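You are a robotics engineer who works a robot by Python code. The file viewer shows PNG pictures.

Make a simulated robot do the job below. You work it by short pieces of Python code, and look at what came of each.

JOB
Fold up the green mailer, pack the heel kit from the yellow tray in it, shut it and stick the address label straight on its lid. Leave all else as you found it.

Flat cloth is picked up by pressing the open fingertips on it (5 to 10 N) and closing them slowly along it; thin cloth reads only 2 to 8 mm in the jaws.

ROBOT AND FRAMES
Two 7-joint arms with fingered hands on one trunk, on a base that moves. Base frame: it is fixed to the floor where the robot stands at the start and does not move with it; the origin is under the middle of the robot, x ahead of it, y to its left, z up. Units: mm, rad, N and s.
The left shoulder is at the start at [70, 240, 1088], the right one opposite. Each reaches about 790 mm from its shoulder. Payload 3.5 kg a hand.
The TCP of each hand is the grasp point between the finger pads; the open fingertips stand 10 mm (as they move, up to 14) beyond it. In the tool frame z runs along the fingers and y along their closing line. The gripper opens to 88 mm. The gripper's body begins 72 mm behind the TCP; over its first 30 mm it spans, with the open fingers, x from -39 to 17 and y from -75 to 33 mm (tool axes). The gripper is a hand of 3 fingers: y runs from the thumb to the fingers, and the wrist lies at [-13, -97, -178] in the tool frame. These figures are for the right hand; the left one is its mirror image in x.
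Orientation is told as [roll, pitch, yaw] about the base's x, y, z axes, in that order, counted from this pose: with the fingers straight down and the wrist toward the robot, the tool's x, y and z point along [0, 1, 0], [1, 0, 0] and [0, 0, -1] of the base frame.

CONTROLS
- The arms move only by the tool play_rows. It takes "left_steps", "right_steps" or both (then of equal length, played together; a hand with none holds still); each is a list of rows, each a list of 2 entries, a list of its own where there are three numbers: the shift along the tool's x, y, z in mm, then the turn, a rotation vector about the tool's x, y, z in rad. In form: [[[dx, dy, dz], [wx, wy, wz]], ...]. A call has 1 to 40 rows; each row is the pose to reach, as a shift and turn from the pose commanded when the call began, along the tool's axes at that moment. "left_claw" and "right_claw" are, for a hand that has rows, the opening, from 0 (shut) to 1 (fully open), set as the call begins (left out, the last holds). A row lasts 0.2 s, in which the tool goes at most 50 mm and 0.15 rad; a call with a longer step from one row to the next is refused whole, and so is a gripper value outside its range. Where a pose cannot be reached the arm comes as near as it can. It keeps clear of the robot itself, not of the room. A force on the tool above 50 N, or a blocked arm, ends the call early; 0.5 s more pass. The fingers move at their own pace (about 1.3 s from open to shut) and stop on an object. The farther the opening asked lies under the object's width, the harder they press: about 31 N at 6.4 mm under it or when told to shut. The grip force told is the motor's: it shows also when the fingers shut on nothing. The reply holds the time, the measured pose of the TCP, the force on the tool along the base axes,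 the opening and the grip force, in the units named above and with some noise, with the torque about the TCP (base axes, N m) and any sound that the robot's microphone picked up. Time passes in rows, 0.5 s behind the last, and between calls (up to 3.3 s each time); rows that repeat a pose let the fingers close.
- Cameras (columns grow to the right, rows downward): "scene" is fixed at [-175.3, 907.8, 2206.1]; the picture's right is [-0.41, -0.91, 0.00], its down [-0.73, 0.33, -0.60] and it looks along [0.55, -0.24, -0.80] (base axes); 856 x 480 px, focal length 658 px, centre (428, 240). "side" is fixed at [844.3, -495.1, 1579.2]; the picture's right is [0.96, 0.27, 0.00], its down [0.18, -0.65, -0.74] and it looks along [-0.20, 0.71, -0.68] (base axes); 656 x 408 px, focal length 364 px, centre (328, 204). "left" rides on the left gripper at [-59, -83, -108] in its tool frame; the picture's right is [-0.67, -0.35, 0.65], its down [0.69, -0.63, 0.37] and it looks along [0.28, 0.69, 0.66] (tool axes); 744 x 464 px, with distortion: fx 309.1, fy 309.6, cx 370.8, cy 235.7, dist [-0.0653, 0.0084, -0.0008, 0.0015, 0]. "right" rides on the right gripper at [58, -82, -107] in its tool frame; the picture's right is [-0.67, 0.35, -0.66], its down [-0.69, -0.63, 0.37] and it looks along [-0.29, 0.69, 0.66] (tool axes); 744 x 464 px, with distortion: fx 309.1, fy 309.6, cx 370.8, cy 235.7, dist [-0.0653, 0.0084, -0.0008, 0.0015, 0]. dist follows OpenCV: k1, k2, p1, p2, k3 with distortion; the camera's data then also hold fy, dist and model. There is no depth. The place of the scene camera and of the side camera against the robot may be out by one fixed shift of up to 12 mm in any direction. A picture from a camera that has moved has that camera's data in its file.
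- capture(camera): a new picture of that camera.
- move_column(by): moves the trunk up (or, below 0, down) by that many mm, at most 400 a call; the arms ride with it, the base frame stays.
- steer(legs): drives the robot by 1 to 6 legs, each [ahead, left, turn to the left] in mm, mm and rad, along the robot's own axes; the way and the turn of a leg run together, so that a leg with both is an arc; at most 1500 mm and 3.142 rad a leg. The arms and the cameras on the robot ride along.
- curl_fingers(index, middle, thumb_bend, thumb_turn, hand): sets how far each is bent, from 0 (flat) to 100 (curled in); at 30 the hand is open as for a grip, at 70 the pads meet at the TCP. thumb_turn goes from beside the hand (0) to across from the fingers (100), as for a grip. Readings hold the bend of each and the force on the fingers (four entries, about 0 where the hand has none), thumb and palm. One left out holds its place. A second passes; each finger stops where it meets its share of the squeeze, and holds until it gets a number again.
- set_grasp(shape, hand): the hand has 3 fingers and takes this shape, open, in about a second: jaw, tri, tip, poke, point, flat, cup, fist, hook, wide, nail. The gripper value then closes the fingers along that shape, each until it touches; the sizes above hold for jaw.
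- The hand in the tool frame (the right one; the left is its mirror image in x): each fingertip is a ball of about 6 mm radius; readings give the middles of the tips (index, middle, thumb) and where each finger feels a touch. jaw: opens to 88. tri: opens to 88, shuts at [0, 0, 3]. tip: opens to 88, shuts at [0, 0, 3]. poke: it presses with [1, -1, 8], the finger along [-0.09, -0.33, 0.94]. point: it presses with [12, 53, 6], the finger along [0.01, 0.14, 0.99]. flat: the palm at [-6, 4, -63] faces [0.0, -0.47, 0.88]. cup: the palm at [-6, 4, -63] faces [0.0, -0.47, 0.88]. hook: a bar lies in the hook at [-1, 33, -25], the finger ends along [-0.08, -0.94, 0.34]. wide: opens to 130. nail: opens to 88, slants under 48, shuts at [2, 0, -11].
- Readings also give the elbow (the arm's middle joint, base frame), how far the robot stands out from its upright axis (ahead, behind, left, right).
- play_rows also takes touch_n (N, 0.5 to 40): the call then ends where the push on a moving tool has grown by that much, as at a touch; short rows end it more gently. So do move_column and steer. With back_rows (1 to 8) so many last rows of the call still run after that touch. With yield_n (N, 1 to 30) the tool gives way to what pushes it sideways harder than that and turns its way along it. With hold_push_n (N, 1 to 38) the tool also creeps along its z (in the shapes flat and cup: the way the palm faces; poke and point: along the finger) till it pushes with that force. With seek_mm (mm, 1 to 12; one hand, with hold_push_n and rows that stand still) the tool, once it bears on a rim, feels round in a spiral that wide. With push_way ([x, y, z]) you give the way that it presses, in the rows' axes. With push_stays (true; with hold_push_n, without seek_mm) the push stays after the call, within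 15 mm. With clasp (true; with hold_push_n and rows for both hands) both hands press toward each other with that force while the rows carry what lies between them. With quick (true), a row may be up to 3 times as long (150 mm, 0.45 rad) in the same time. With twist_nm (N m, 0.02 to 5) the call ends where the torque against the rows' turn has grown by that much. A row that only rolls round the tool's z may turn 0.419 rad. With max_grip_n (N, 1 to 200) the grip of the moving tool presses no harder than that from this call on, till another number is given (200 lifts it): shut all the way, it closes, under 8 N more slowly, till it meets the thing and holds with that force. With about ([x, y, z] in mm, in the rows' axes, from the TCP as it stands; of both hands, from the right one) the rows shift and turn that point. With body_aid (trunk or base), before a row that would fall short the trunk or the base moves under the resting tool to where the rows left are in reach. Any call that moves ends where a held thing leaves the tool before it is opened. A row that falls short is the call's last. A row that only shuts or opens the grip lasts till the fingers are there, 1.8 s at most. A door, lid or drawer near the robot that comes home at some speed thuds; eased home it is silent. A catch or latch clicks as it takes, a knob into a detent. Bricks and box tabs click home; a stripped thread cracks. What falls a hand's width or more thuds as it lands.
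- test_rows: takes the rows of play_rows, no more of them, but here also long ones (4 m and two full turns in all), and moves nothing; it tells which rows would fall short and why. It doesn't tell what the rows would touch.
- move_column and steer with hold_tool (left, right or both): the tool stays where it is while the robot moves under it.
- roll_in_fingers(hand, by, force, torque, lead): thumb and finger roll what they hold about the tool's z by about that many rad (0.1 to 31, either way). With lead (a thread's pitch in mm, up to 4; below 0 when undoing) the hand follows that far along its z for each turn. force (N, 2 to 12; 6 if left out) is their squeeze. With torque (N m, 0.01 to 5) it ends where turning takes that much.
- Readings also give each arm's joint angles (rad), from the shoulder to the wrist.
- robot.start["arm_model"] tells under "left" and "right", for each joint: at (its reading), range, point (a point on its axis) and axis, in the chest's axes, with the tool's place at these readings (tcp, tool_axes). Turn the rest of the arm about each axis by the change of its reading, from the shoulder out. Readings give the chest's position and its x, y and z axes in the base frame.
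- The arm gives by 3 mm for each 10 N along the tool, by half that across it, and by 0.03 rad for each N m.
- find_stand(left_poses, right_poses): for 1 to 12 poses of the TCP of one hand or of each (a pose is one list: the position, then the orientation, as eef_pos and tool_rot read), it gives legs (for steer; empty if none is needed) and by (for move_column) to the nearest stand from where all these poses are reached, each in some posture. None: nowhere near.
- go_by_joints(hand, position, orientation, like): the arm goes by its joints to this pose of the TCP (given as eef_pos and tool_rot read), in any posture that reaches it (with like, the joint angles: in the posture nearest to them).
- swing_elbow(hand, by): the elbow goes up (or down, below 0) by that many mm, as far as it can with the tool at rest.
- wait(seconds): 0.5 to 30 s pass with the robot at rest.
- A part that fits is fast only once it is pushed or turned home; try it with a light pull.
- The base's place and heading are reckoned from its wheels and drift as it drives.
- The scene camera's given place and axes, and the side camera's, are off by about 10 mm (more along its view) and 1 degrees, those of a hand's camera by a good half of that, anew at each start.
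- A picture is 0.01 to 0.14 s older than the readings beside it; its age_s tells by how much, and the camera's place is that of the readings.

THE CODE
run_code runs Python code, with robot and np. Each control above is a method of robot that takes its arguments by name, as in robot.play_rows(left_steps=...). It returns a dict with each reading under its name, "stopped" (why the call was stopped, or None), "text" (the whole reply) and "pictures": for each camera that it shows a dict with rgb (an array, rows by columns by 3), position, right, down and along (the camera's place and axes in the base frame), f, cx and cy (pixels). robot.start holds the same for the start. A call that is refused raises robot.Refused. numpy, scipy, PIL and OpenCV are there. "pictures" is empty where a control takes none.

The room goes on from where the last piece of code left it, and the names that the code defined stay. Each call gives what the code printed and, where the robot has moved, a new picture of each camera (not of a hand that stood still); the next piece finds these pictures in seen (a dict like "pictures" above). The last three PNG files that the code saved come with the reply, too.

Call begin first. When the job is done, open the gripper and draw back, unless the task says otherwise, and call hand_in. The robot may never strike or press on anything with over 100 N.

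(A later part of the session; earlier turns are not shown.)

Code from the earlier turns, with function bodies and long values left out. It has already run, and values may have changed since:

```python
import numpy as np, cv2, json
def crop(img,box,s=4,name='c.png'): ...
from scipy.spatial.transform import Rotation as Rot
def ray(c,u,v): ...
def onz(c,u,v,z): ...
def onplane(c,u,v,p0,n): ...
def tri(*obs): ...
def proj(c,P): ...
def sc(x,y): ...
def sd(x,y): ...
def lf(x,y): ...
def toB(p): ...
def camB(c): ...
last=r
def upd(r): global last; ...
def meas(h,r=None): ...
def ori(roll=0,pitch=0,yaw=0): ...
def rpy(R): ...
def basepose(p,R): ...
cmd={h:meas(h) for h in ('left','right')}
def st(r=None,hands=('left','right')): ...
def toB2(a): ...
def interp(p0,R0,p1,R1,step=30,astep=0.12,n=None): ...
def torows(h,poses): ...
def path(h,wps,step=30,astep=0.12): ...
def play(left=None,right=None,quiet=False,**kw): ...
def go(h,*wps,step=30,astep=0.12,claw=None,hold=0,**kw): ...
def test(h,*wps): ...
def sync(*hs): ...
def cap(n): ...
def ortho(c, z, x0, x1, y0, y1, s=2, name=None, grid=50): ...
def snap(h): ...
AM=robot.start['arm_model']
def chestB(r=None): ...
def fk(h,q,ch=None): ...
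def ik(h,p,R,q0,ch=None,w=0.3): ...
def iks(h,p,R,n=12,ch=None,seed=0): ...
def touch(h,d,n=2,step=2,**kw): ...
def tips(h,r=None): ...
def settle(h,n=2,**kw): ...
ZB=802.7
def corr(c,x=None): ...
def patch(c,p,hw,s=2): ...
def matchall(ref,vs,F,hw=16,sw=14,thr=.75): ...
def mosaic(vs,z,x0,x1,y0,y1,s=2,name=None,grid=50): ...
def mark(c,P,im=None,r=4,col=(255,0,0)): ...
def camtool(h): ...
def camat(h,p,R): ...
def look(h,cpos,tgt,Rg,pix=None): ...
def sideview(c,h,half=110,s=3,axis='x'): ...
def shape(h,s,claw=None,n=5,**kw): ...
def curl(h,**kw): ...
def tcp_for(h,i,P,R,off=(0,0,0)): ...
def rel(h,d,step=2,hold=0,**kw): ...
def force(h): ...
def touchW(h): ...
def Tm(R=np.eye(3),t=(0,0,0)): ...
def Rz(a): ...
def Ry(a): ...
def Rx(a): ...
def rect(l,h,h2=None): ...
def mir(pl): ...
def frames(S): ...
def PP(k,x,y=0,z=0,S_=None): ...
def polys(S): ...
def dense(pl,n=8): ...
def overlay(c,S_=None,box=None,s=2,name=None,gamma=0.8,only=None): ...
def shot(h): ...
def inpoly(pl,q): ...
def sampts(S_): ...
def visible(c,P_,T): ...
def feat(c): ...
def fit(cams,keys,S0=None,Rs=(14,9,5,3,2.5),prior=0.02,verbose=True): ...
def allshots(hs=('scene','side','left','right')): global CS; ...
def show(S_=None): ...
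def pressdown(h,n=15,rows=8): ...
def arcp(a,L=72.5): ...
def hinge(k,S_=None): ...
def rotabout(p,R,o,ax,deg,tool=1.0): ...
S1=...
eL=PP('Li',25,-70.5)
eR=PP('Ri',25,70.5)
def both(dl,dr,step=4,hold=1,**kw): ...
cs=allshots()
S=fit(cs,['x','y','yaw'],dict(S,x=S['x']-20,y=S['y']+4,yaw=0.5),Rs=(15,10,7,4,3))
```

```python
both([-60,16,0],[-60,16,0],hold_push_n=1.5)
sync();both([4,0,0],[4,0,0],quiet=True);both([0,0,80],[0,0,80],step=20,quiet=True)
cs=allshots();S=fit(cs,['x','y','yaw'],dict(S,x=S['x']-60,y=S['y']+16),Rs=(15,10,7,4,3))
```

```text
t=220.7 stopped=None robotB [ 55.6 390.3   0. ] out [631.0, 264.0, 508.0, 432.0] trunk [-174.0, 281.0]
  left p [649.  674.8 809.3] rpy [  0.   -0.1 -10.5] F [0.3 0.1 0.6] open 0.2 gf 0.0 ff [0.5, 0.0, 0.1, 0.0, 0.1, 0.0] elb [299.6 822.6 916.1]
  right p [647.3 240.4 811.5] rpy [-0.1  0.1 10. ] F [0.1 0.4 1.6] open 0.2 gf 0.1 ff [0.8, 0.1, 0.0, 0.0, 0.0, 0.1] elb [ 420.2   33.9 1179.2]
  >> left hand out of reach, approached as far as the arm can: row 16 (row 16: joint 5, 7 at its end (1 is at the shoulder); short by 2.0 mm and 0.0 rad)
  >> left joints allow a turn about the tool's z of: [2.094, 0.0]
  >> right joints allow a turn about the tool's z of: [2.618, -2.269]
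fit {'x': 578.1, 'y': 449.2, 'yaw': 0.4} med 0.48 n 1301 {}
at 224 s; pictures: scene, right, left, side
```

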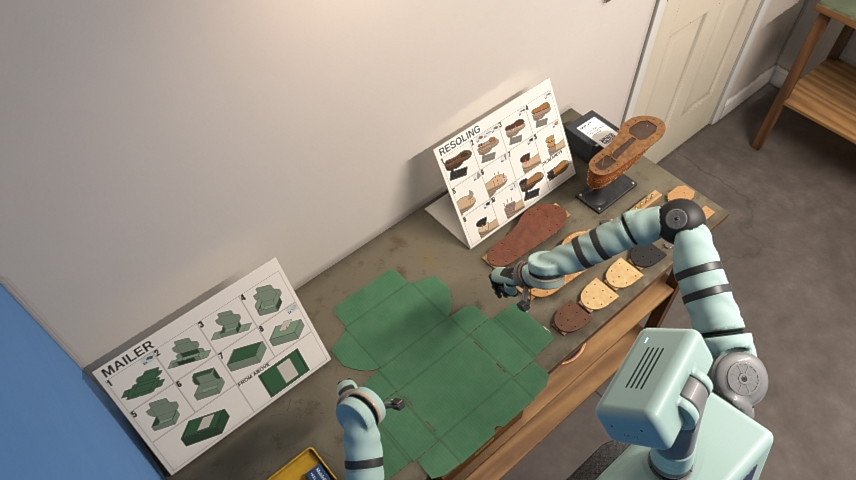

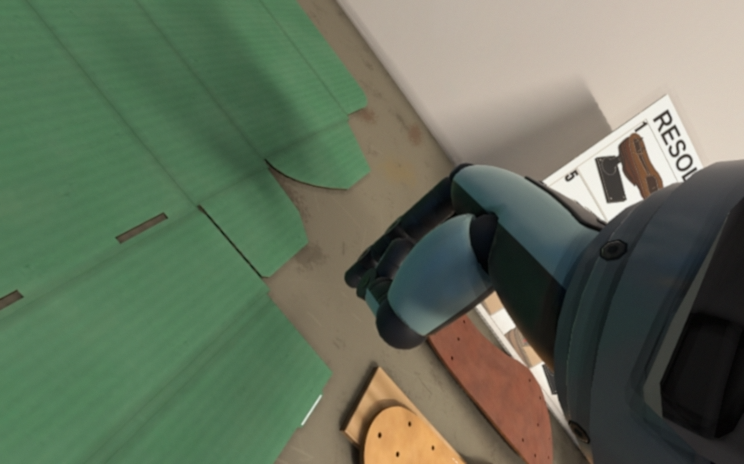

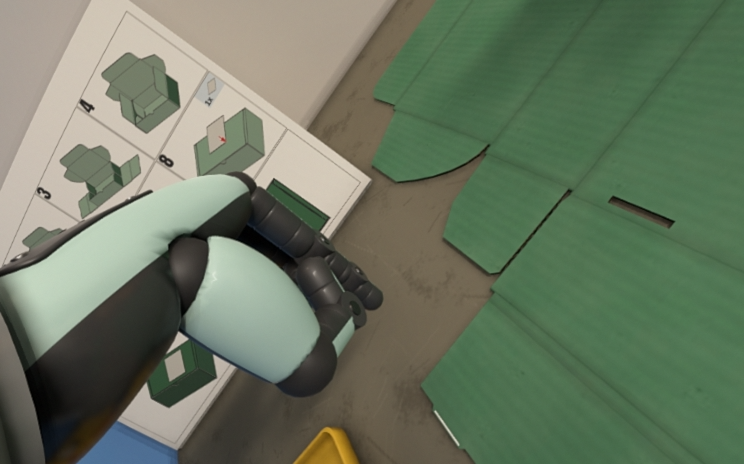

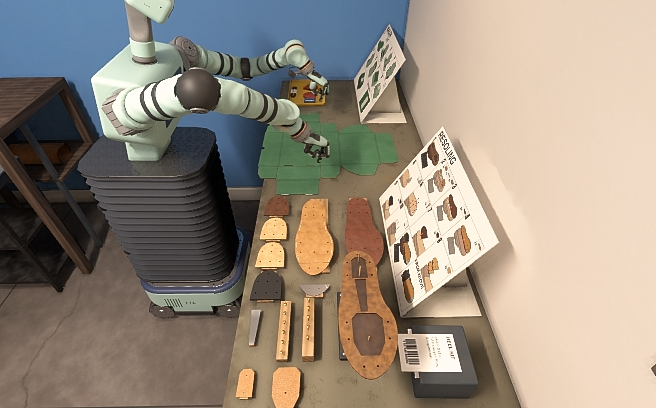

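```python
def rodr(a,t):
    K=np.array([[0,-a[2],a[1]],[a[2],0,-a[0]],[-a[1],a[0],0]]);return np.eye(3)+np.sin(t)*K+(1-np.cos(t))*K@K
AMn={h:dict(P=np.array(AM[h]['point']),A=np.array([np.array(a)/np.linalg.norm(a) for a in AM[h]['axis']]),at=np.array(AM[h]['at']),tcp=np.array(AM[h]['tcp']),R=np.array(AM[h]['tool_axes']).T,lo=np.array(AM[h]['range'])[:,0],hi=np.array(AM[h]['range'])[:,1]) for h in AM}
def fk(h,q,ch=None):
    m=AMn[h];R=np.eye(3);t=np.zeros(3);pts_=np.zeros((7,3));axs=np.zeros((7,3))
    for i in range(7):
        p=m['P'][i];a=m['A'][i];pts_[i]=R@p+t;axs[i]=R@a
        Ri=rodr(a,q[i]-m['at'][i]);t=R@(p-Ri@p)+t;R=R@Ri
    cp,cR=ch or chestB()
    return cp+cR@(R@m['tcp']+t),cR@R@m['R'],pts_@cR.T+cp,axs@cR.T
def ik2(h,p,R,q0,ch=None,it=40,ez=1080):
    m=AMn[h];q=np.array(q0,float);ch=ch or chestB();mid=(m['lo']+m['hi'])/2;half=(m['hi']-m['lo'])/2
    for k in range(it):
        pp,RR,P_,A=fk(h,q,ch)
        e=np.r_[(p-pp)/200,Rot.from_matrix(R@RR.T).as_rotvec()]
        J=np.vstack([np.cross(A,pp-P_).T/200,A.T]);Ji=J.T@np.linalg.inv(J@J.T+1e-3*np.eye(6))
        u=(q-mid)/half;g=-u**5*0.6/half
        Je=np.cross(A[:3],P_[3]-P_[:3])[:,2]/300;g[:3]+=Je*max(0,ez-P_[3][2])/300
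        dq=Ji@e+((np.eye(7)-Ji@J)@g if k<it-5 else 0)
        dq*=min(1,.3/(np.abs(dq).max()+1e-9));q=np.clip(q+dq,m['lo'],m['hi'])
    pp,RR,P_,A=fk(h,q,ch)
    return q,np.linalg.norm(np.r_[p-pp,200*Rot.from_matrix(R@RR.T).as_rotvec()]),np.minimum(q-m['lo'],m['hi']-q).min(),P_[3]
def fams(h,p,R,ch=None,n=14):
    m=AMn[h];rg=np.random.default_rng(1);out=[]
    for i in range(n):
        q0=np.r_[1.6,.8,-1.6,1.8,rg.uniform(-2.5,2.5,3)]
        q,e,mg,el=ik2(h,np.array(p,float),R,q0,ch,it=60)
        if e<3 and all(np.abs(q[4:]-o[0][4:]).max()>.8 for o in out): out.append((q,mg,el))
    return sorted(out,key=lambda o:-o[1])
def pf(h,p,R,ch=None):
    print(h,np.array(p,float),rpy(R))
    for q,mg,el in fams(h,p,R,ch): print('    ',np.round(q,2).tolist(),round(mg,2),el)
print(last['left_joint angles'],last['right_joint angles'])
cp,cR=chestB()
for dz in (0,100):
    ch=(cp+[0,0,dz],cR);print('dz',dz)
    pf('left',[600,450,800],ori(0,0,-75),ch);pf('left',[560,700,820],ori(0,-20,0),ch);pf('left',[560,650,850],ori(0,0,-90),ch)
    pf('right',[460,400,790],ori(0,-25,0),ch);pf('right',[560,400,860],ori(0,0,0),ch);pf('right',[720,300,810],ori(0,-15,90),ch);pf('right',[680,330,880],ori(0,-50,100),ch)
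```

```text
[0.831, 0.901, -0.26, 1.765, -2.824, 1.721, 3.004] [2.152, 0.993, -2.152, 1.819, -2.192, 0.73, -1.922]
dz 0
left [600. 450. 800.] [  0.   0. -75.]
     [1.48, 0.86, -1.45, 1.56, 1.96, -0.78, -0.25] 0.9 [ 419.3  764.  1062.9]
     [1.54, 0.87, -1.54, 1.56, -1.5, 0.72, 2.48] 0.52 [ 422.7  760.5 1076.8]
     [1.97, 0.74, -2.21, 1.55, -0.3, 0.33, 1.83] 0.36 [ 439.   698.6 1171.6]
     [2.12, 0.59, -2.48, 1.54, -2.39, -0.39, -1.82] 0.08 [ 439.5  651.3 1201.1]
left [560. 700. 820.] [  0. -20.   0.]
     [0.73, 1.5, -0.99, 2.24, 0.38, -1.04, 1.87] 0.27 [ 239.3  916.4 1065.8]
     [1.44, 1.55, -1.84, 2.25, 2.81, 1.03, -1.45] 0.06 [ 280.7  898.6 1132. ]
left [560. 650. 850.] [  0.   0. -90.]
     [1.5, 1.37, -1.54, 1.64, -1.09, 1.1, 1.51] 0.87 [ 331.8  868.5 1126.5]
     [1.09, 1.28, -0.94, 1.63, 2.44, -1.36, -0.77] 0.43 [ 318.4  877.  1060. ]
     [2.16, 1.13, -2.57, 1.62, -2.86, -0.88, -1.72] 0.0 [ 371.1  796.8 1226.5]
right [460. 400. 790.] [  0. -25.   0.]
     [1.65, 0.31, -1.92, 2.14, 2.48, 2.48, -1.75] 0.37 [ 449.6  184.6 1045. ]
     [2.33, -0.15, -2.33, 2.12, -2.84, 1.71, -0.57] 0.02 [ 373.5  353.3 1185.1]
     [1.3, 0.39, -1.66, 2.15, 1.05, -2.61, 3.0] 0.0 [419.8 131.8 957.4]
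right [560. 400. 860.] [0. 0. 0.]
     [1.65, 0.61, -1.43, 1.89, 1.39, -1.79, 2.27] 0.62 [ 451.1  104.2 1085.2]
     [2.12, 0.55, -1.95, 1.89, -2.43, 1.26, -1.47] 0.43 [ 439.2  157.1 1208. ]
right [720. 300. 810.] [  0. -15.  90.]
right [680. 330. 880.] [  0. -50. 100.]
dz 100
left [600. 450. 800.] [  0.   0. -75.]
     [1.18, 0.69, -1.25, 1.35, 1.79, -0.82, -0.39] 1.07 [ 399.8  744.4 1069.8]
     [1.22, 0.7, -1.31, 1.35, -1.72, 0.77, 2.33] 0.67 [ 404.3  744.1 1078.8]
     [1.72, 0.61, -2.17, 1.34, -0.16, 0.29, 1.6] 0.39 [ 449.4  684.6 1188.9]
     [1.84, 0.51, -2.42, 1.34, -2.35, -0.35, -1.99] 0.15 [ 454.6  648.7 1211.5]
left [560. 700. 820.] [  0. -20.   0.]
     [0.46, 1.22, -0.86, 2.0, 0.11, -0.93, 1.77] 0.51 [ 221.3  897.7 1069.7]
     [1.09, 1.34, -1.68, 2.02, 2.56, 1.05, -1.35] 0.3 [ 298.4  888.6 1152.7]
left [560. 650. 850.] [  0.   0. -90.]
     [1.36, 1.22, -1.61, 1.5, -1.0, 0.93, 1.39] 0.95 [ 352.2  852.9 1178.4]
     [0.82, 1.04, -0.71, 1.48, 2.19, -1.42, -0.84] 0.67 [ 309.5  854.2 1070.4]
     [1.88, 1.0, -2.52, 1.48, -2.7, -0.78, -1.99] 0.05 [ 405.6  782.4 1258.9]
right [460. 400. 790.] [  0. -25.   0.]
     [1.27, 0.29, -1.91, 1.87, 2.26, 2.28, -1.79] 0.59 [ 408.9  154.6 1036.2]
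     [1.01, 0.36, -1.67, 1.87, 0.46, -2.19, 2.65] 0.35 [364.4 117.6 982.6]
right [560. 400. 860.] [0. 0. 0.]
     [1.3, 0.49, -1.33, 1.76, 1.05, -1.78, 2.14] 0.76 [ 423.8  104.9 1073.4]
     [1.95, 0.39, -2.08, 1.75, -2.61, 1.18, -1.28] 0.26 [ 452.9  186.2 1242.8]
     [1.1, 0.42, -1.11, 1.75, 2.86, 1.91, -2.38] 0.0 [ 395.2  108.6 1021.9]
right [720. 300. 810.] [  0. -15.  90.]
right [680. 330. 880.] [  0. -50. 100.]
at 224 s; pictures: none, as the robot has not moved
```

```python
def gj(h,p,R,like=None):
    p=np.array(p,float);q,e,mg,el=ik2(h,p,R,like if like is not None else last[h+'_joint angles'],it=50)
    pp,oo=basepose(p,R)
    r=upd(robot.go_by_joints(hand=h,position=pp,orientation=oo,like=list(map(float,q))));cmd[h]=meas(h);st(r,[h]);print('   q',r[h+'_joint angles']);return r
r=upd(robot.move_column(by=80));sync();st()
go('left',([570,640,1000],ori(0,0,-20)),quiet=True)
gj('left',[580,560,980],ori(0,0,-60),[1.3,.9,-1.35,1.6,1.8,-.9,0])
go('right',([560,280,980],ori(0,0,0)),quiet=True)
shape('left','wide',1.0);shape('right','nail',0.5)
def hold(h,P_,R,n=20,zt=-6.0):
    # press on the flat board; zt = tool z of the lowest finger point
    z=ZB+zt
    go(h,([P_[0],P_[1],max(z+45,min(cmd[h][0][2],z+110))],R),([P_[0],P_[1],z+9],R),hold=1,quiet=True)
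    touch(h,[0,0,-18],3,step=1.5,quiet=True)
    play(**{h:[cmd[h]]*7},hold_push_n=n,push_stays=True)
hold('left',PP('base',25,0),ori(0,-1,-85),22)
```

```text
t=225.4 stopped=None robotB [ 55.5 390.3   0. ] out [635.0, 264.0, 497.0, 445.0] trunk [-254.0, 201.0]
  left p [653.1 673.9 966. ] rpy [  0.1   0.1 -10. ] F [-0.8 -0.2  0.4] open 0.2 gf 0.1 ff [0.0, 0.0, 0.0, 0.0, 0.0, 0.0] elb [ 312.6  809.7 1041. ]
  right p [651.6 240.6 970.1] rpy [ 0.   0.3 10. ] F [-0.9 -0.1  0. ] open 0.2 gf 0.1 ff [0.1, 0.0, 0.1, 0.1, 0.0, 0.0] elb [ 376.5   20.1 1280.6]
t=231.3 stopped=None robotB [ 55.6 390.3   0. ] out [631.0, 264.0, 522.0, 446.0] trunk [-254.0, 201.0]
  left p [580.  559.5 980. ] rpy [ -0.2   0.  -59.9] F [-0.1  0.1  0.1] open 0.2 gf 0.1 ff [0.1, 0.0, 0.0, 0.0, 0.0, 0.0] elb [ 328.7  844.7 1154.6]
   q [1.18, 1.124, -0.986, 1.747, 1.932, -1.136, 0.065]
t=244.6 stopped=None robotB [ 55.6 390.3   0. ] out [605.0, 264.0, 388.0, 430.0] trunk [-254.0, 201.0]
  left p [604.8 449.9 795.5] rpy [  0.6  -1.3 -85. ] F [-3.6  4.3 22.3] open 130.2 gf 0.0 ff [0.1, 11.7, 0.0, 0.0, 10.8, 0.1] elb [ 373.5  707.  1038.7]
  >> left joints allow a turn about the tool's z of: [0.524, -2.967]
at 245 s; pictures: scene, right, left, side
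```

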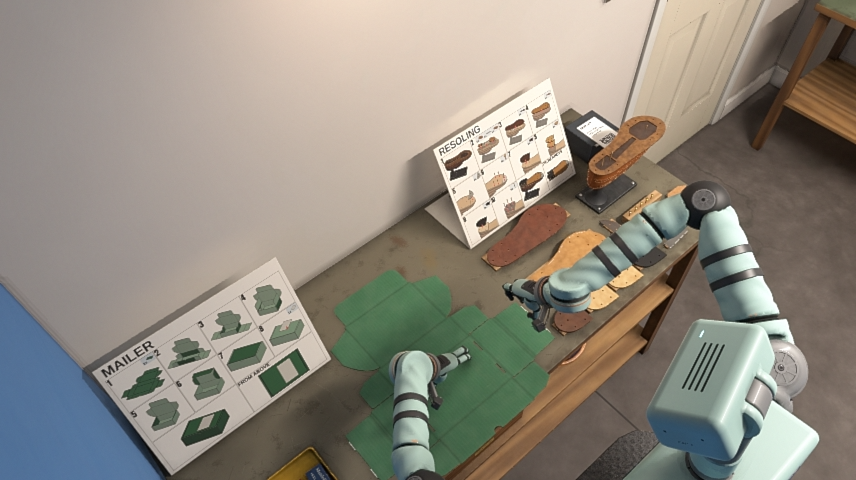

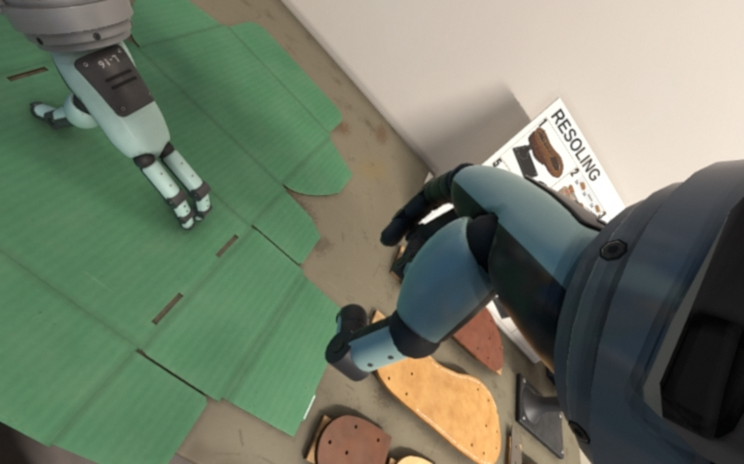

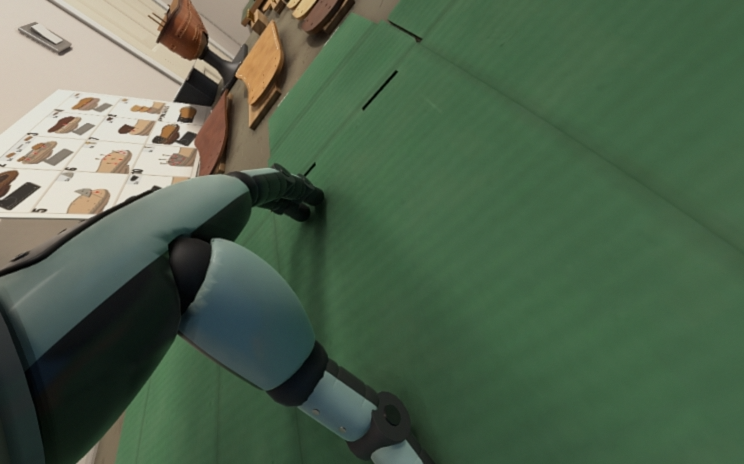

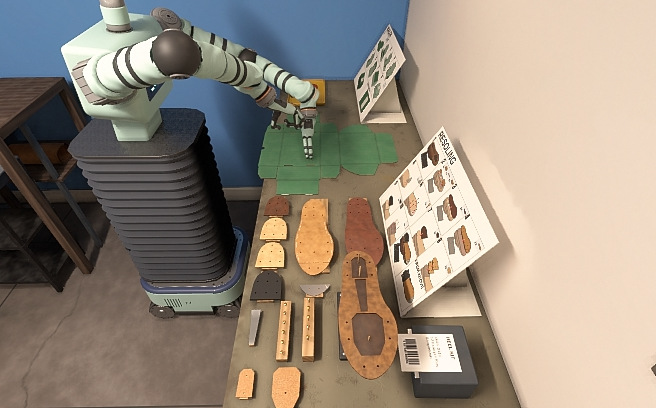

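```python
cs=allshots();S=fit(cs,['x','y','yaw'],S,Rs=(6,4,3))
TH=np.array([0.3,-29.2,-11.8]);print(last['right_fingertips'])
def ballpath(k,r,y,angs,off=7.0):
    out=[]
    for a in angs: out.append(PP(k,r,y,-off-1,dict(S,**{k:a})))
    return out
Rn=ori(0,-18,0)
b0=PP('F',63,90,-14,dict(S,F=0));print(b0)
pre=[(b0+[-30,0,110]-Rn@TH,Rn),(b0+[-30,0,0]-Rn@TH,Rn),(b0-Rn@TH,Rn)]
arc=[(b-Rn@TH,Rn) for b in ballpath('F',63,90,range(0,131,10))]
test('right',*(pre+arc))
go('right',*pre[:2],hold=1)
go('right',pre[2],step=6,hold=1,touch_n=3)
print(tips('right'))
```

```text
fit {'x': 578.0, 'y': 448.5, 'yaw': 0.3} med 0.48 n 1386 {}
[[0.5, 27.7, -11.0], [-6.1, -3.7, -38.7], [0.4, -27.9, -10.6]]
[441.3 357.8 788.2]
right hand would fall short: row 1, 2, 3, 4, 5, 6, 7, 8, 9, 10, 11, 12, 13, 14, 15, 16, 17 (row 1: the arm would meet the robot's body; short by 37.0 mm and 0.07 rad; another posture of the arm reaches the last pose; with body_aid the robot looks for a place from which the rows are in reach)
right fingertips at the last pose, as now bent (base frame): [[471.0, 509.0, 874.0], [436.0, 491.0, 890.0], [420.0, 494.0, 856.0]]
t=246.8 stopped=None robotB [ 55.6 390.3   0. ] out [605.0, 264.0, 386.0, 306.0] trunk [-254.0, 201.0]
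  right p [473.7 335.3 917.1] rpy [  0.3 -13.8  -0.2] F [-0.4  0.   1.1] open 44.0 gf 0.0 ff [0.0, 0.0, 0.0, 0.0, 0.0, 0.0] elb [ 366.8  263.9 1351.6]
  >> right hand out of reach, approached as far as the arm can: row 5 (row 5: the arm would meet the robot's body; short by 15.0 mm and 0.035 rad)
  >> right joints allow a turn about the tool's z of: [0.0, 0.0]
t=247.2 stopped=None robotB [ 55.6 390.4   0. ] out [605.0, 264.0, 386.0, 306.0] trunk [-254.0, 201.0]
  right p [473.5 335.1 917.1] rpy [  0.3 -13.8  -0.2] F [ 0.4 -0.5  0.2] open 44.0 gf 0.0 ff [0.1, 0.1, 0.0, 0.0, 0.0, 0.0] elb [ 366.8  263.9 1351.6]
  >> right hand out of reach, approached as far as the arm can: row 1 (row 1: the arm would meet the robot's body; short by 6.0 mm and 0.0 rad)
  >> right joints allow a turn about the tool's z of: [0.0, 0.0]
[[497.8 335.5 934.4]
 [460.7 328.9 953.8]
 [443.9 335.6 920.8]]
at 247 s; pictures: scene, right, side
```

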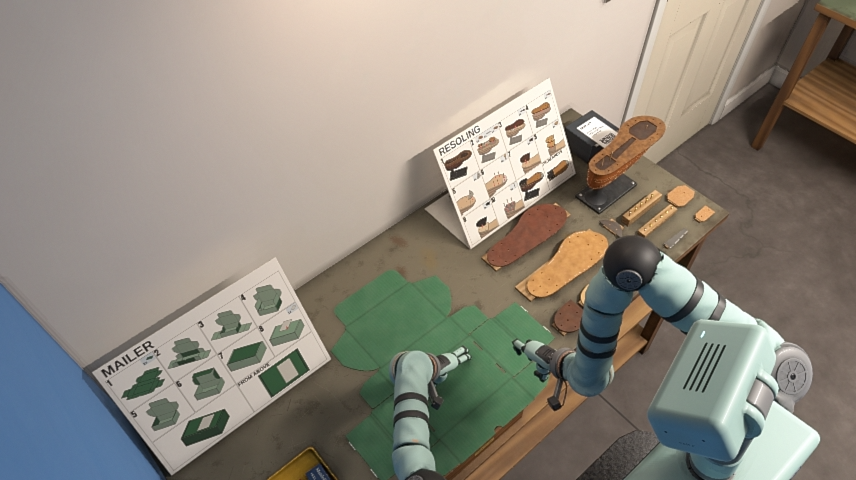

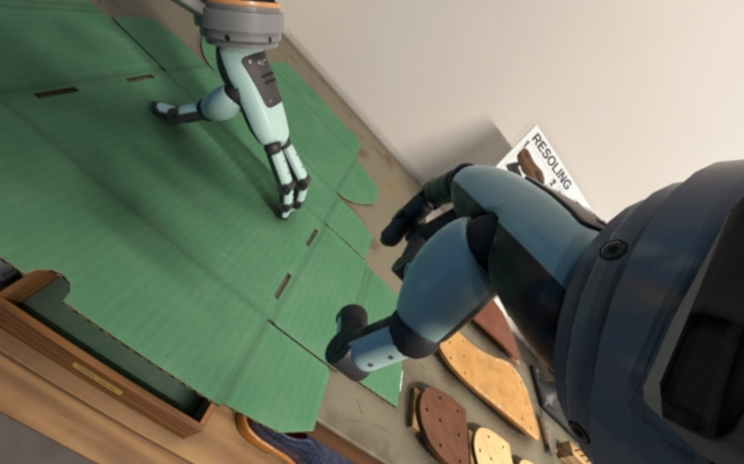

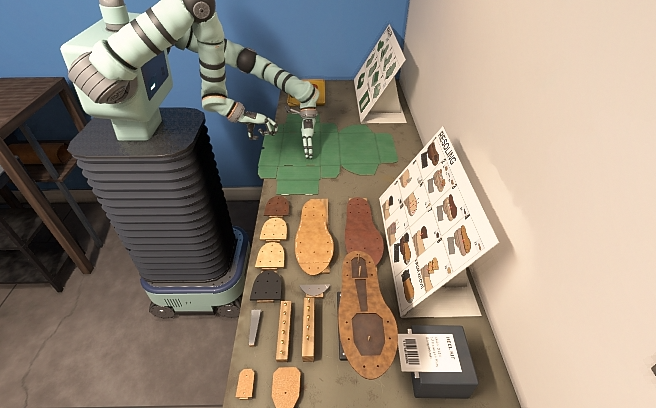

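```python
def ok(h,wps,show=True):
    r=robot.test_rows(**{h+'_steps':torows(h,wps)});t=r['text']
    good='fall short' not in t
    if show and not good: print(t.split('\n')[0])
    return good
Rn=ori(0,-12,25)
pf('right',b0-Rn@TH,Rn);pf('right',arc[-1][0],Rn)
go('right',([530,290,970],ori(0,-5,10)))
gj('right',[520,290,970],Rn,[1.3,.6,-1.3,2.0,1.1,-1.8,2.0])
pre=[(b0+[-28,0,110]-Rn@TH,Rn),(b0+[-28,0,0]-Rn@TH,Rn),(b0-Rn@TH,Rn)]
arc=[(b-Rn@TH,Rn) for b in ballpath('F',63,90,range(0,131,10))]
print(ok('right',pre+arc))
```

```text
right [469.5 370.6 782.7] [  0. -12.  25.]
     [1.11, 0.65, -1.68, 1.95, 0.36, -1.3, 2.02] 0.56 [ 363.5   41.1 1053.5]
     [1.17, 0.64, -1.74, 1.95, 2.78, 1.3, -1.78] 0.08 [ 372.8   47.8 1066.5]
right [570.  358.  853.4] [  0. -12.  25.]
     [1.12, 0.72, -1.34, 1.81, 0.63, -1.11, 1.55] 0.7 [ 365.9   26.1 1073.2]
t=247.5 stopped=None robotB [ 55.6 390.3   0. ] out [605.0, 264.0, 386.0, 306.0] trunk [-254.0, 201.0]
  right p [473.5 335.1 917.1] rpy [  0.3 -13.8  -0.2] F [ 0.   0.5 -1. ] open 44.0 gf 0.1 ff [0.0, 0.1, 0.0, 0.1, 0.1, 0.1] elb [ 366.8  263.9 1351.6]
  >> right hand out of reach, approached as far as the arm can: row 1 (row 1: the arm would meet the robot's body; short by 30.0 mm and 0.07 rad)
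  >> right joints allow a turn about the tool's z of: [0.0, 0.0]
t=251.6 stopped=None robotB [ 55.6 390.3   0. ] out [606.0, 264.0, 387.0, 512.0] trunk [-254.0, 201.0]
  right p [520.5 289.  969.9] rpy [  0.1 -12.   25.2] F [ 0.1 -1.  -0.3] open 44.3 gf 0.3 ff [0.0, 0.0, 0.0, 0.0, 0.0, 0.0] elb [ 328.7  -51.9 1114.2]
   q [1.049, 1.045, -1.014, 2.269, 0.99, -1.372, 1.477]
True
at 252 s; pictures: scene, right, side
```

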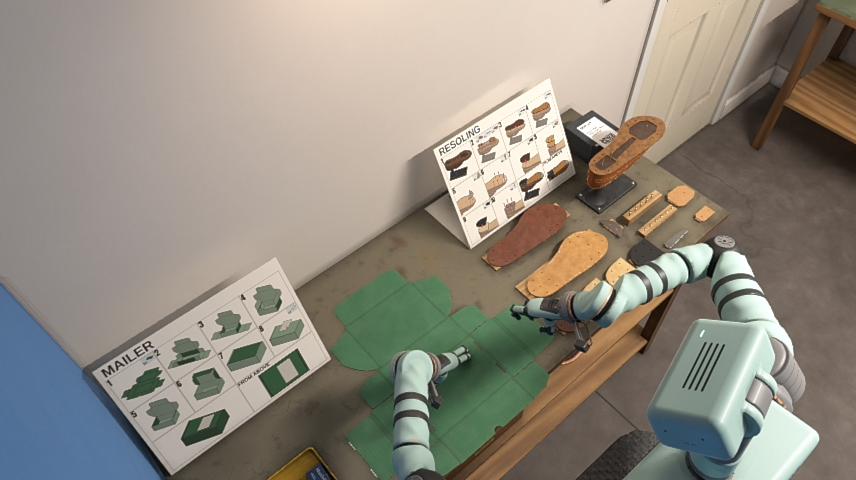

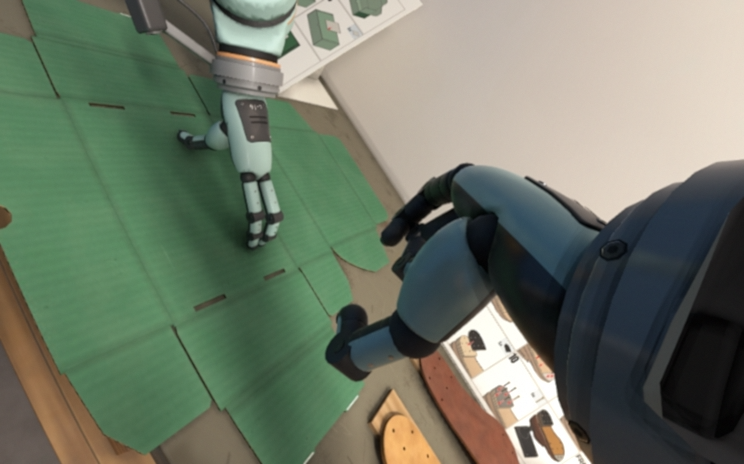

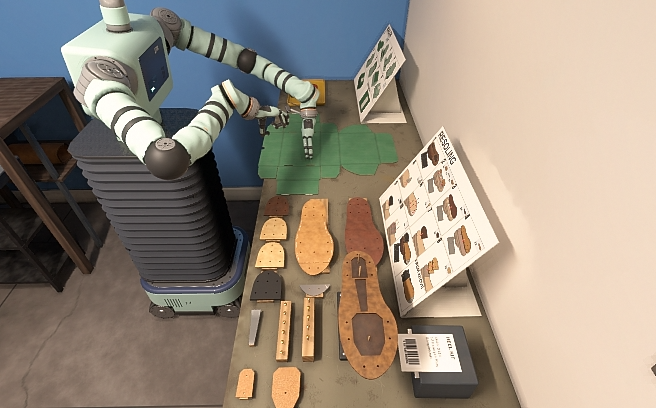

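```python
curl('right',index=95);print(last['right_fingertips'],last['right_bend'])
Rn=ori(0,-25,15)
b0=PP('F',63,88,-12,dict(S,F=0))
pre=[(b0+[-28,0,110]-Rn@TH,Rn),(b0+[-28,0,0]-Rn@TH,Rn),(b0-Rn@TH,Rn)]
def farc(angs,r=63,y=88): 
    return [(b-ori(0,-25+10*min(a,90)/90,15)@TH,ori(0,-25+10*min(a,90)/90,15)) for a,b in zip(angs,ballpath('F',r,y,angs))]
assert ok('right',pre+farc(range(0,131,10)))
go('right',*pre[:2],hold=1)
go('right',pre[2],step=6,hold=1,touch_n=3)
print(tips('right'))
assert not last['stopped']
def torque(h,k,P_):
    o,ax=hinge(k);return -np.cross(P_-o,force(h))@ax
for a0 in range(0,90,15):
    play(right=farc([a0+5,a0+10,a0+15,a0+15,a0+15]),quiet=True)
    t=tips('right')[2];print(a0+15,t,force('right'),last['right_finger forces'],'M',round(torque('right','F',t)),force('left'))
```

```text
[[3.7, -7.0, -31.3], [-6.1, -3.7, -38.7], [-0.9, -28.4, -12.3]] [88.0, 93.0, 38.0, 100.0]
t=255.2 stopped=None robotB [ 55.6 390.3   0. ] out [606.0, 264.0, 387.0, 422.0] trunk [-254.0, 201.0]
  right p [443.7 367.3 792.8] rpy [ -0.1 -25.   15. ] F [ 0.3 -0.2 -0.7] open 20.3 gf 0.1 ff [0.0, 0.0, 0.0, 0.1, 0.1, 0.0] elb [292.5  32.3 963.2]
  >> right joints allow a turn about the tool's z of: [1.222, -3.316]
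t=256.7 stopped=None robotB [ 55.6 390.3   0. ] out [606.0, 264.0, 386.0, 419.0] trunk [-254.0, 201.0]
  right p [472.7 368.6 793.6] rpy [ -0.  -24.9  15. ] F [-0.  -0.8 -0.9] open 20.3 gf 0.1 ff [0.0, 0.1, 0.0, 0.1, 0.1, 0.0] elb [305.7  33.4 973.4]
  >> right joints allow a turn about the tool's z of: [1.222, -3.491]
[[446.1 364.9 826.8]
 [455.3 357.6 827.2]
 [443.1 359.7 792.8]]
15 [440.2 359.2 810.2] [ 0.4  0.1 -2.9] [0.1, 0.0, 0.1, 0.0, 2.4, 0.0] M 182 [-0.8  0.8 23.1]
30 [443.9 360.7 825.7] [-1.8 -0.  -5.9] [0.1, 0.0, 0.0, 0.0, 4.8, 0.1] M 398 [-2.2  0.9 22.6]
45 [453.3 360.8 839.5] [-2.9 -0.2 -4.1] [0.1, 0.0, 0.1, 0.0, 4.6, 0.0] M 316 [-1.8 -1.7 20.6]
60 [463.8 361.7 849.9] [-2.6  0.1 -4.9] [0.0, 0.1, 0.1, 0.0, 4.3, 0.0] M 321 [-1.9 -0.5 22.3]
75 [478.3 360.6 859.3] [-4.5 -0.3 -2.6] [0.1, 0.0, 0.1, 0.0, 4.0, 0.1] M 322 [-1.2 -0.2 21.9]
90 [493.7 361.  863.1] [-4.1  1.  -2. ] [0.0, 0.0, 0.0, 0.0, 3.6, 0.1] M 270 [-0.4 -1.  22.5]
at 264 s; pictures: scene, right, side
```

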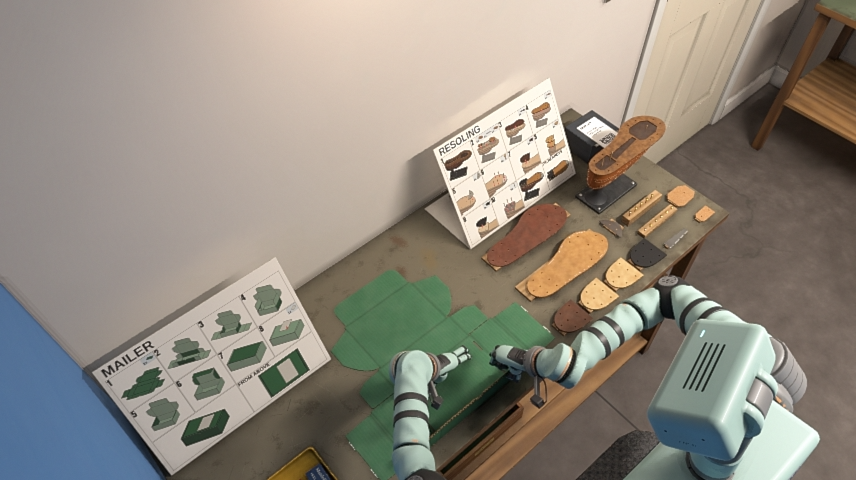

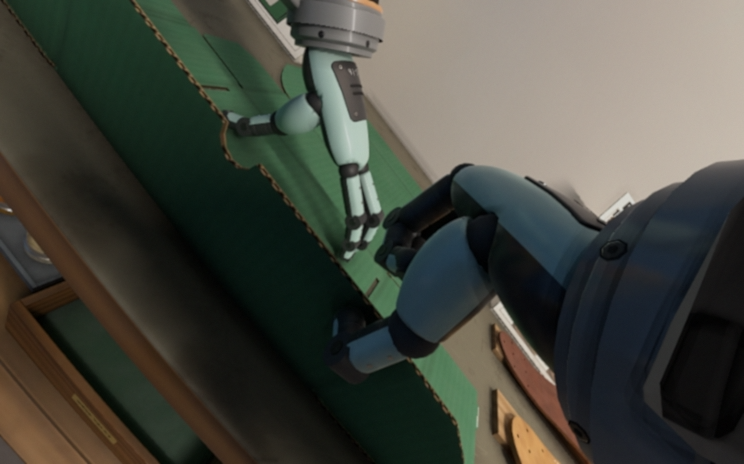

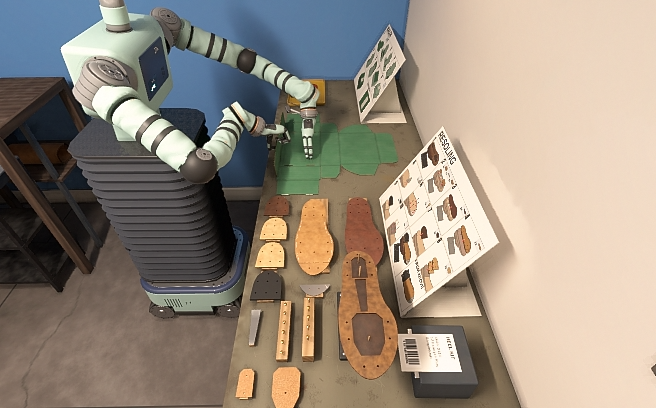

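```python
play(right=farc([95,100,105,110,115,115,115]),quiet=True);print(tips('right')[2],force('right'),round(torque('right','F',tips('right')[2])))
cs=allshots();S=fit(cs,['x','y','yaw','F'],dict(S,F=112),Rs=(10,7,4,3))
for a in (105,95,85,75):
    play(right=farc([a+5,a,a,a]),quiet=True);print(a,force('right'),last['right_finger forces'][4],round(torque('right','F',tips('right')[2])))
play(right=farc([70,65,65]),quiet=True)
cs=allshots();S=fit(cs,['x','y','yaw','F'],dict(S,F=85),Rs=(14,10,7,4,3));show()
```

```text
[520.7 361.2 863.5] [-4.1 -1.9  0. ] 252
fit {'x': 577.7, 'y': 449.2, 'yaw': 0.2, 'F': 112.8} med 0.54 n 1436 {'F': 217}
105 [-0.7 -0.9  1.2] 2.0 55
95 [-2.3  0.6  0.9] 1.7 147
85 [-0.3 -0.9  0.9] 0.4 2
75 [-0.5  0.5 -0.2] 0.0 33
fit {'x': 577.4, 'y': 448.6, 'yaw': 0.4, 'F': 78.1} med 0.59 n 1488 {'F': 187}
at 270 s; pictures: scene, right, side, a.png, b.png, c.png
```

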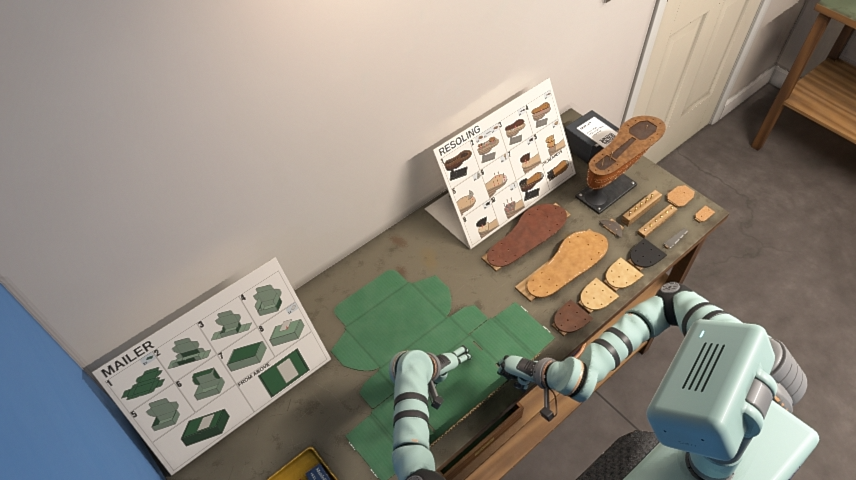

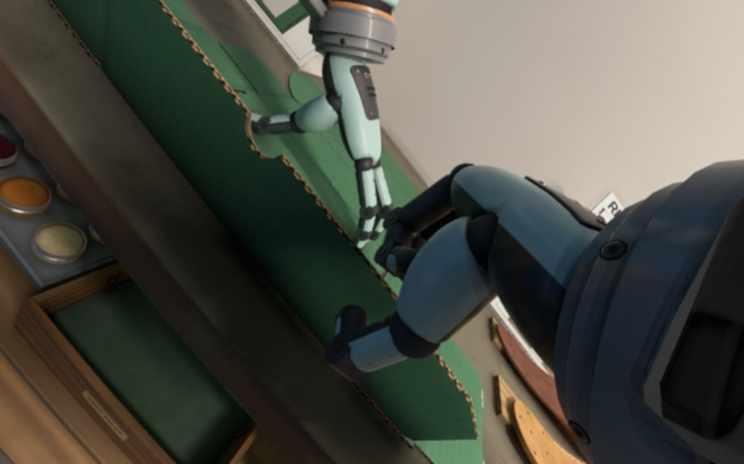

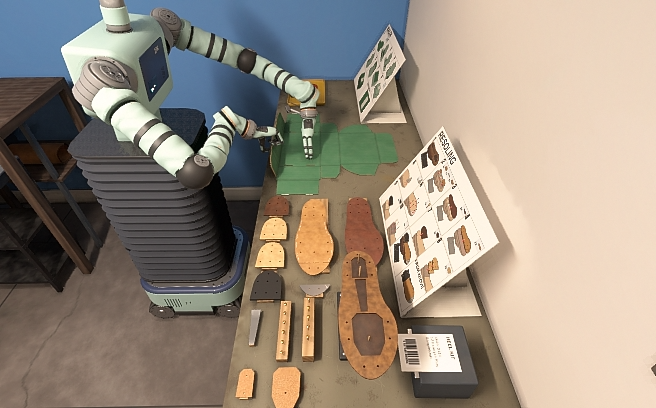

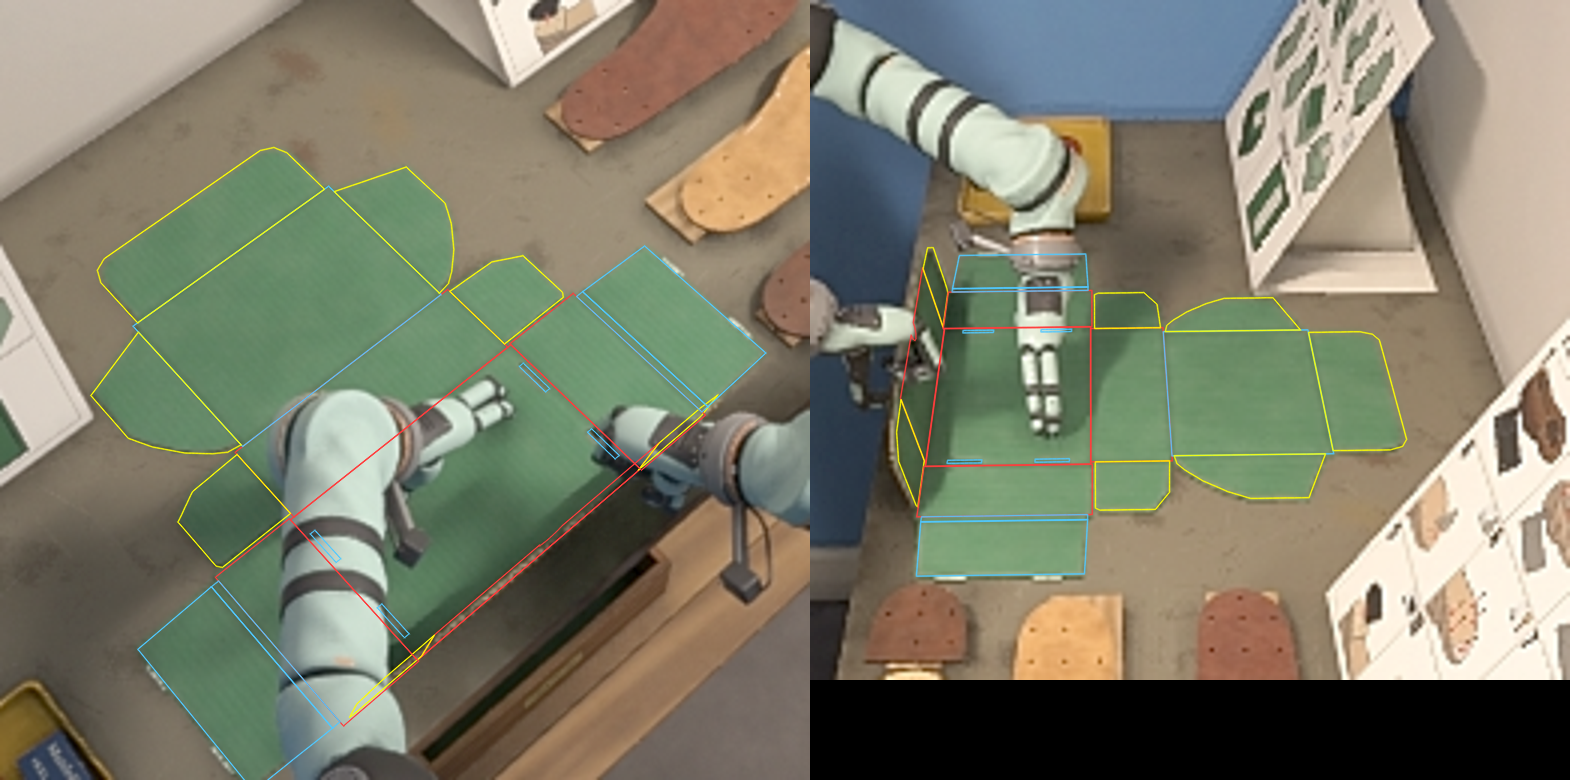

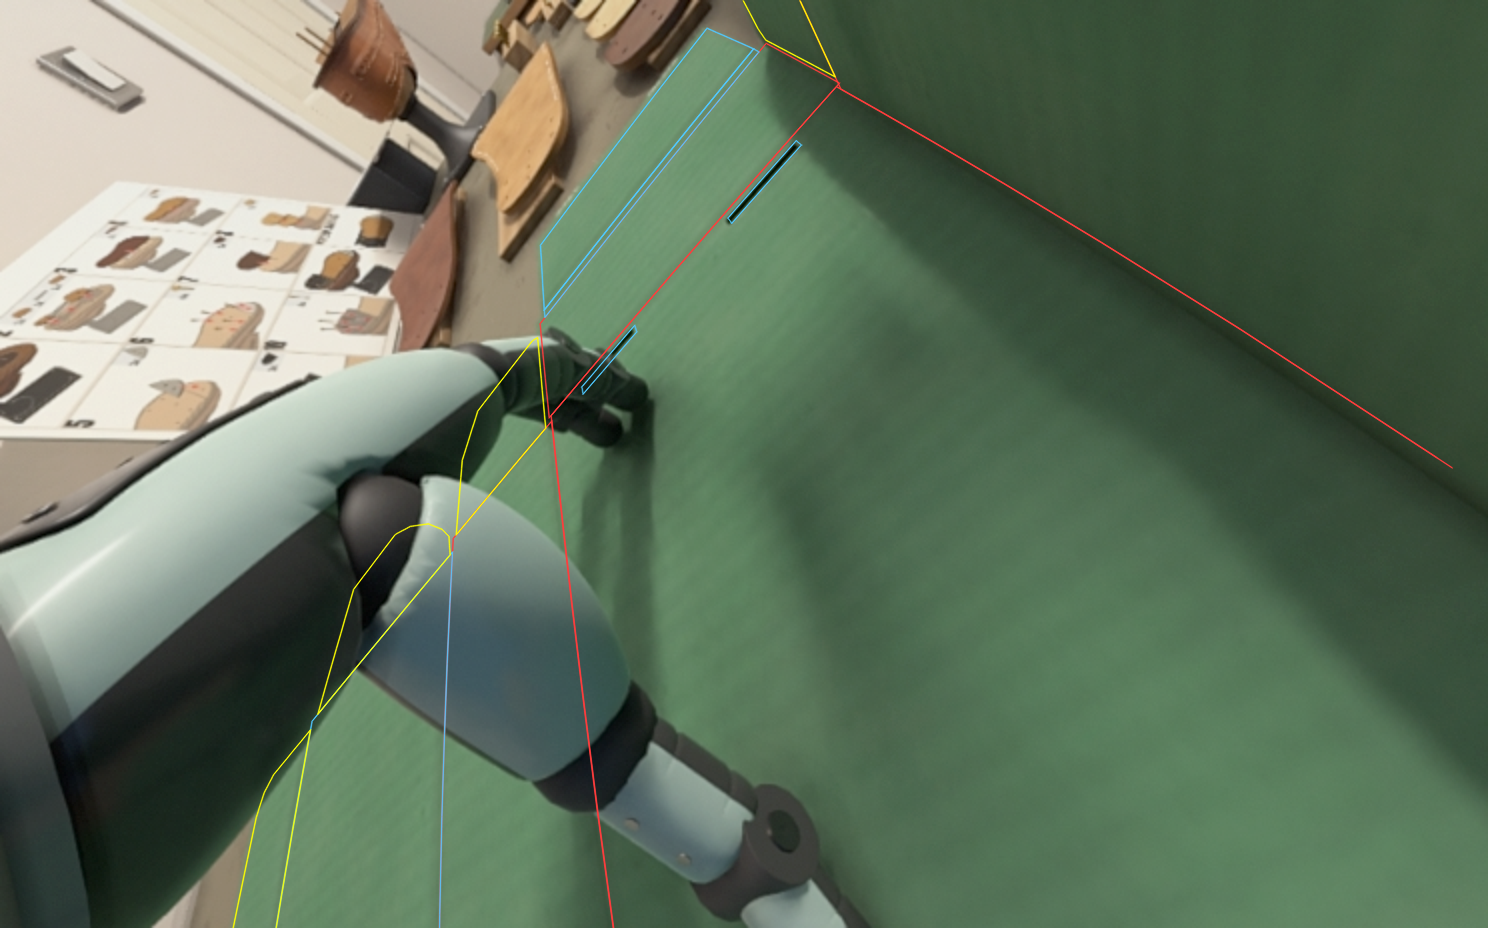

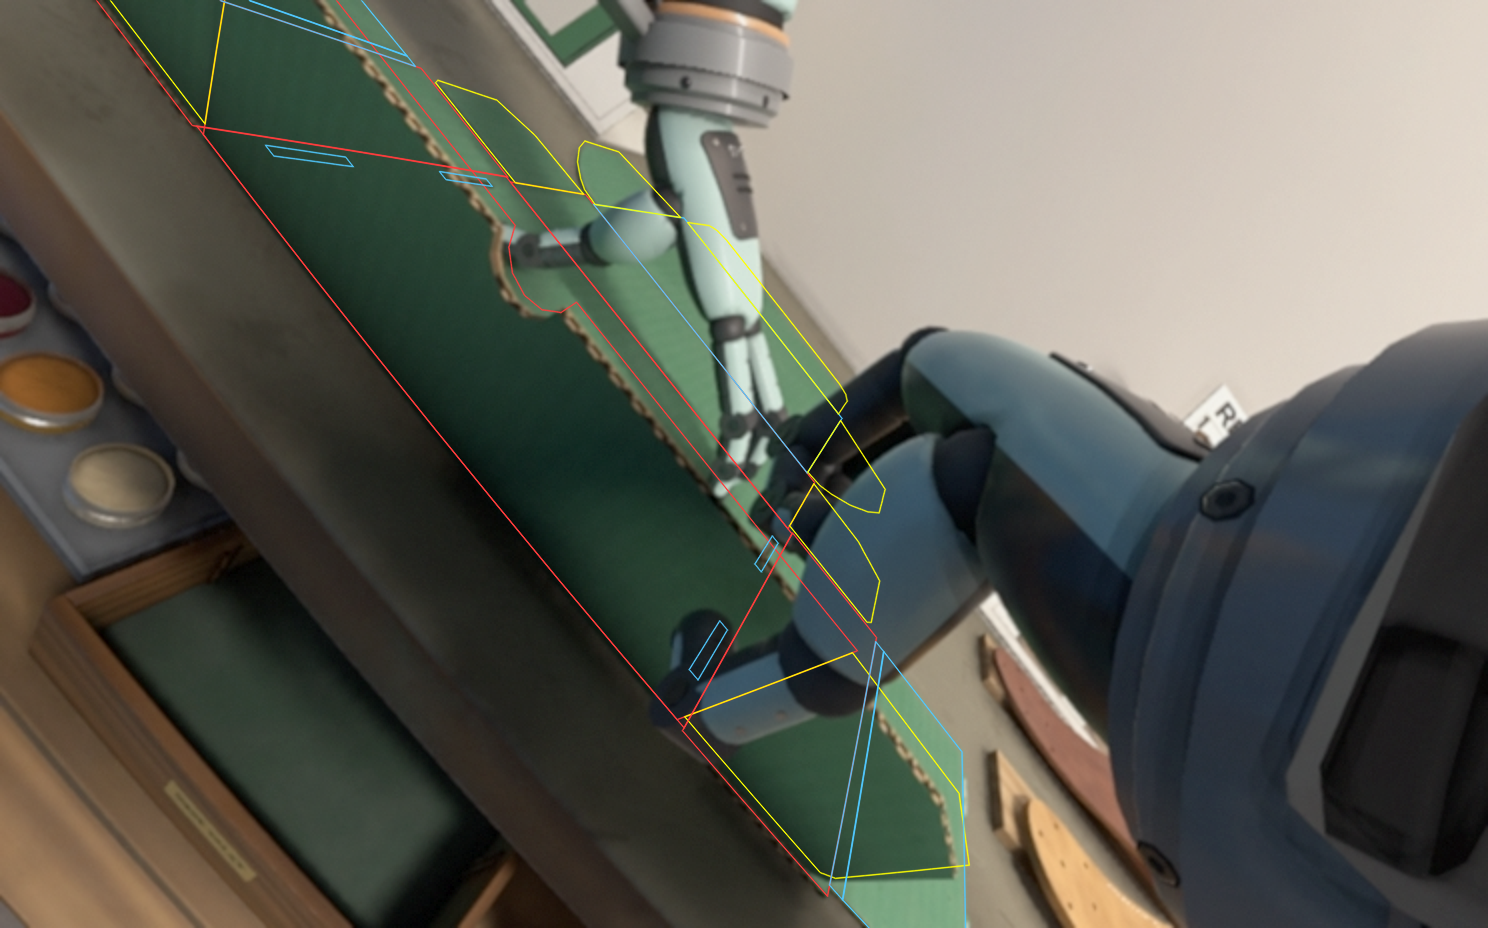

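```python
play(right=farc(list(range(70,126,5))+[127,127,127]),quiet=True);print(tips('right')[2],force('right'),last['right_finger forces'])
cs=allshots();S=fit(cs,['x','y','yaw','F'],dict(S,F=124),Rs=(8,6,4,3))
play(right=farc(list(range(122,76,-5))),quiet=True)
p,R=cmd['right'];go('right',(p+[-5,0,40],R),(p+[-10,-50,100],ori(0,-5,10)),hold=2,quiet=True)
cs=allshots();S=fit(cs,['x','y','yaw','F'],dict(S,F=89),Rs=(8,6,4,3));show()
```

```text
[533.7 361.8 857.9] [-2.3  0.3  0.9] [0.1, 0.0, 0.0, 0.1, 3.6, 0.0]
fit {'x': 577.9, 'y': 448.7, 'yaw': 0.3, 'F': 125.7} med 0.52 n 1428 {'F': 229}
fit {'x': 578.5, 'y': 449.4, 'yaw': 0.4, 'F': 88.8} med 0.52 n 1706 {'F': 244}
at 279 s; pictures: scene, right, side, a.png, b.png, c.png
```

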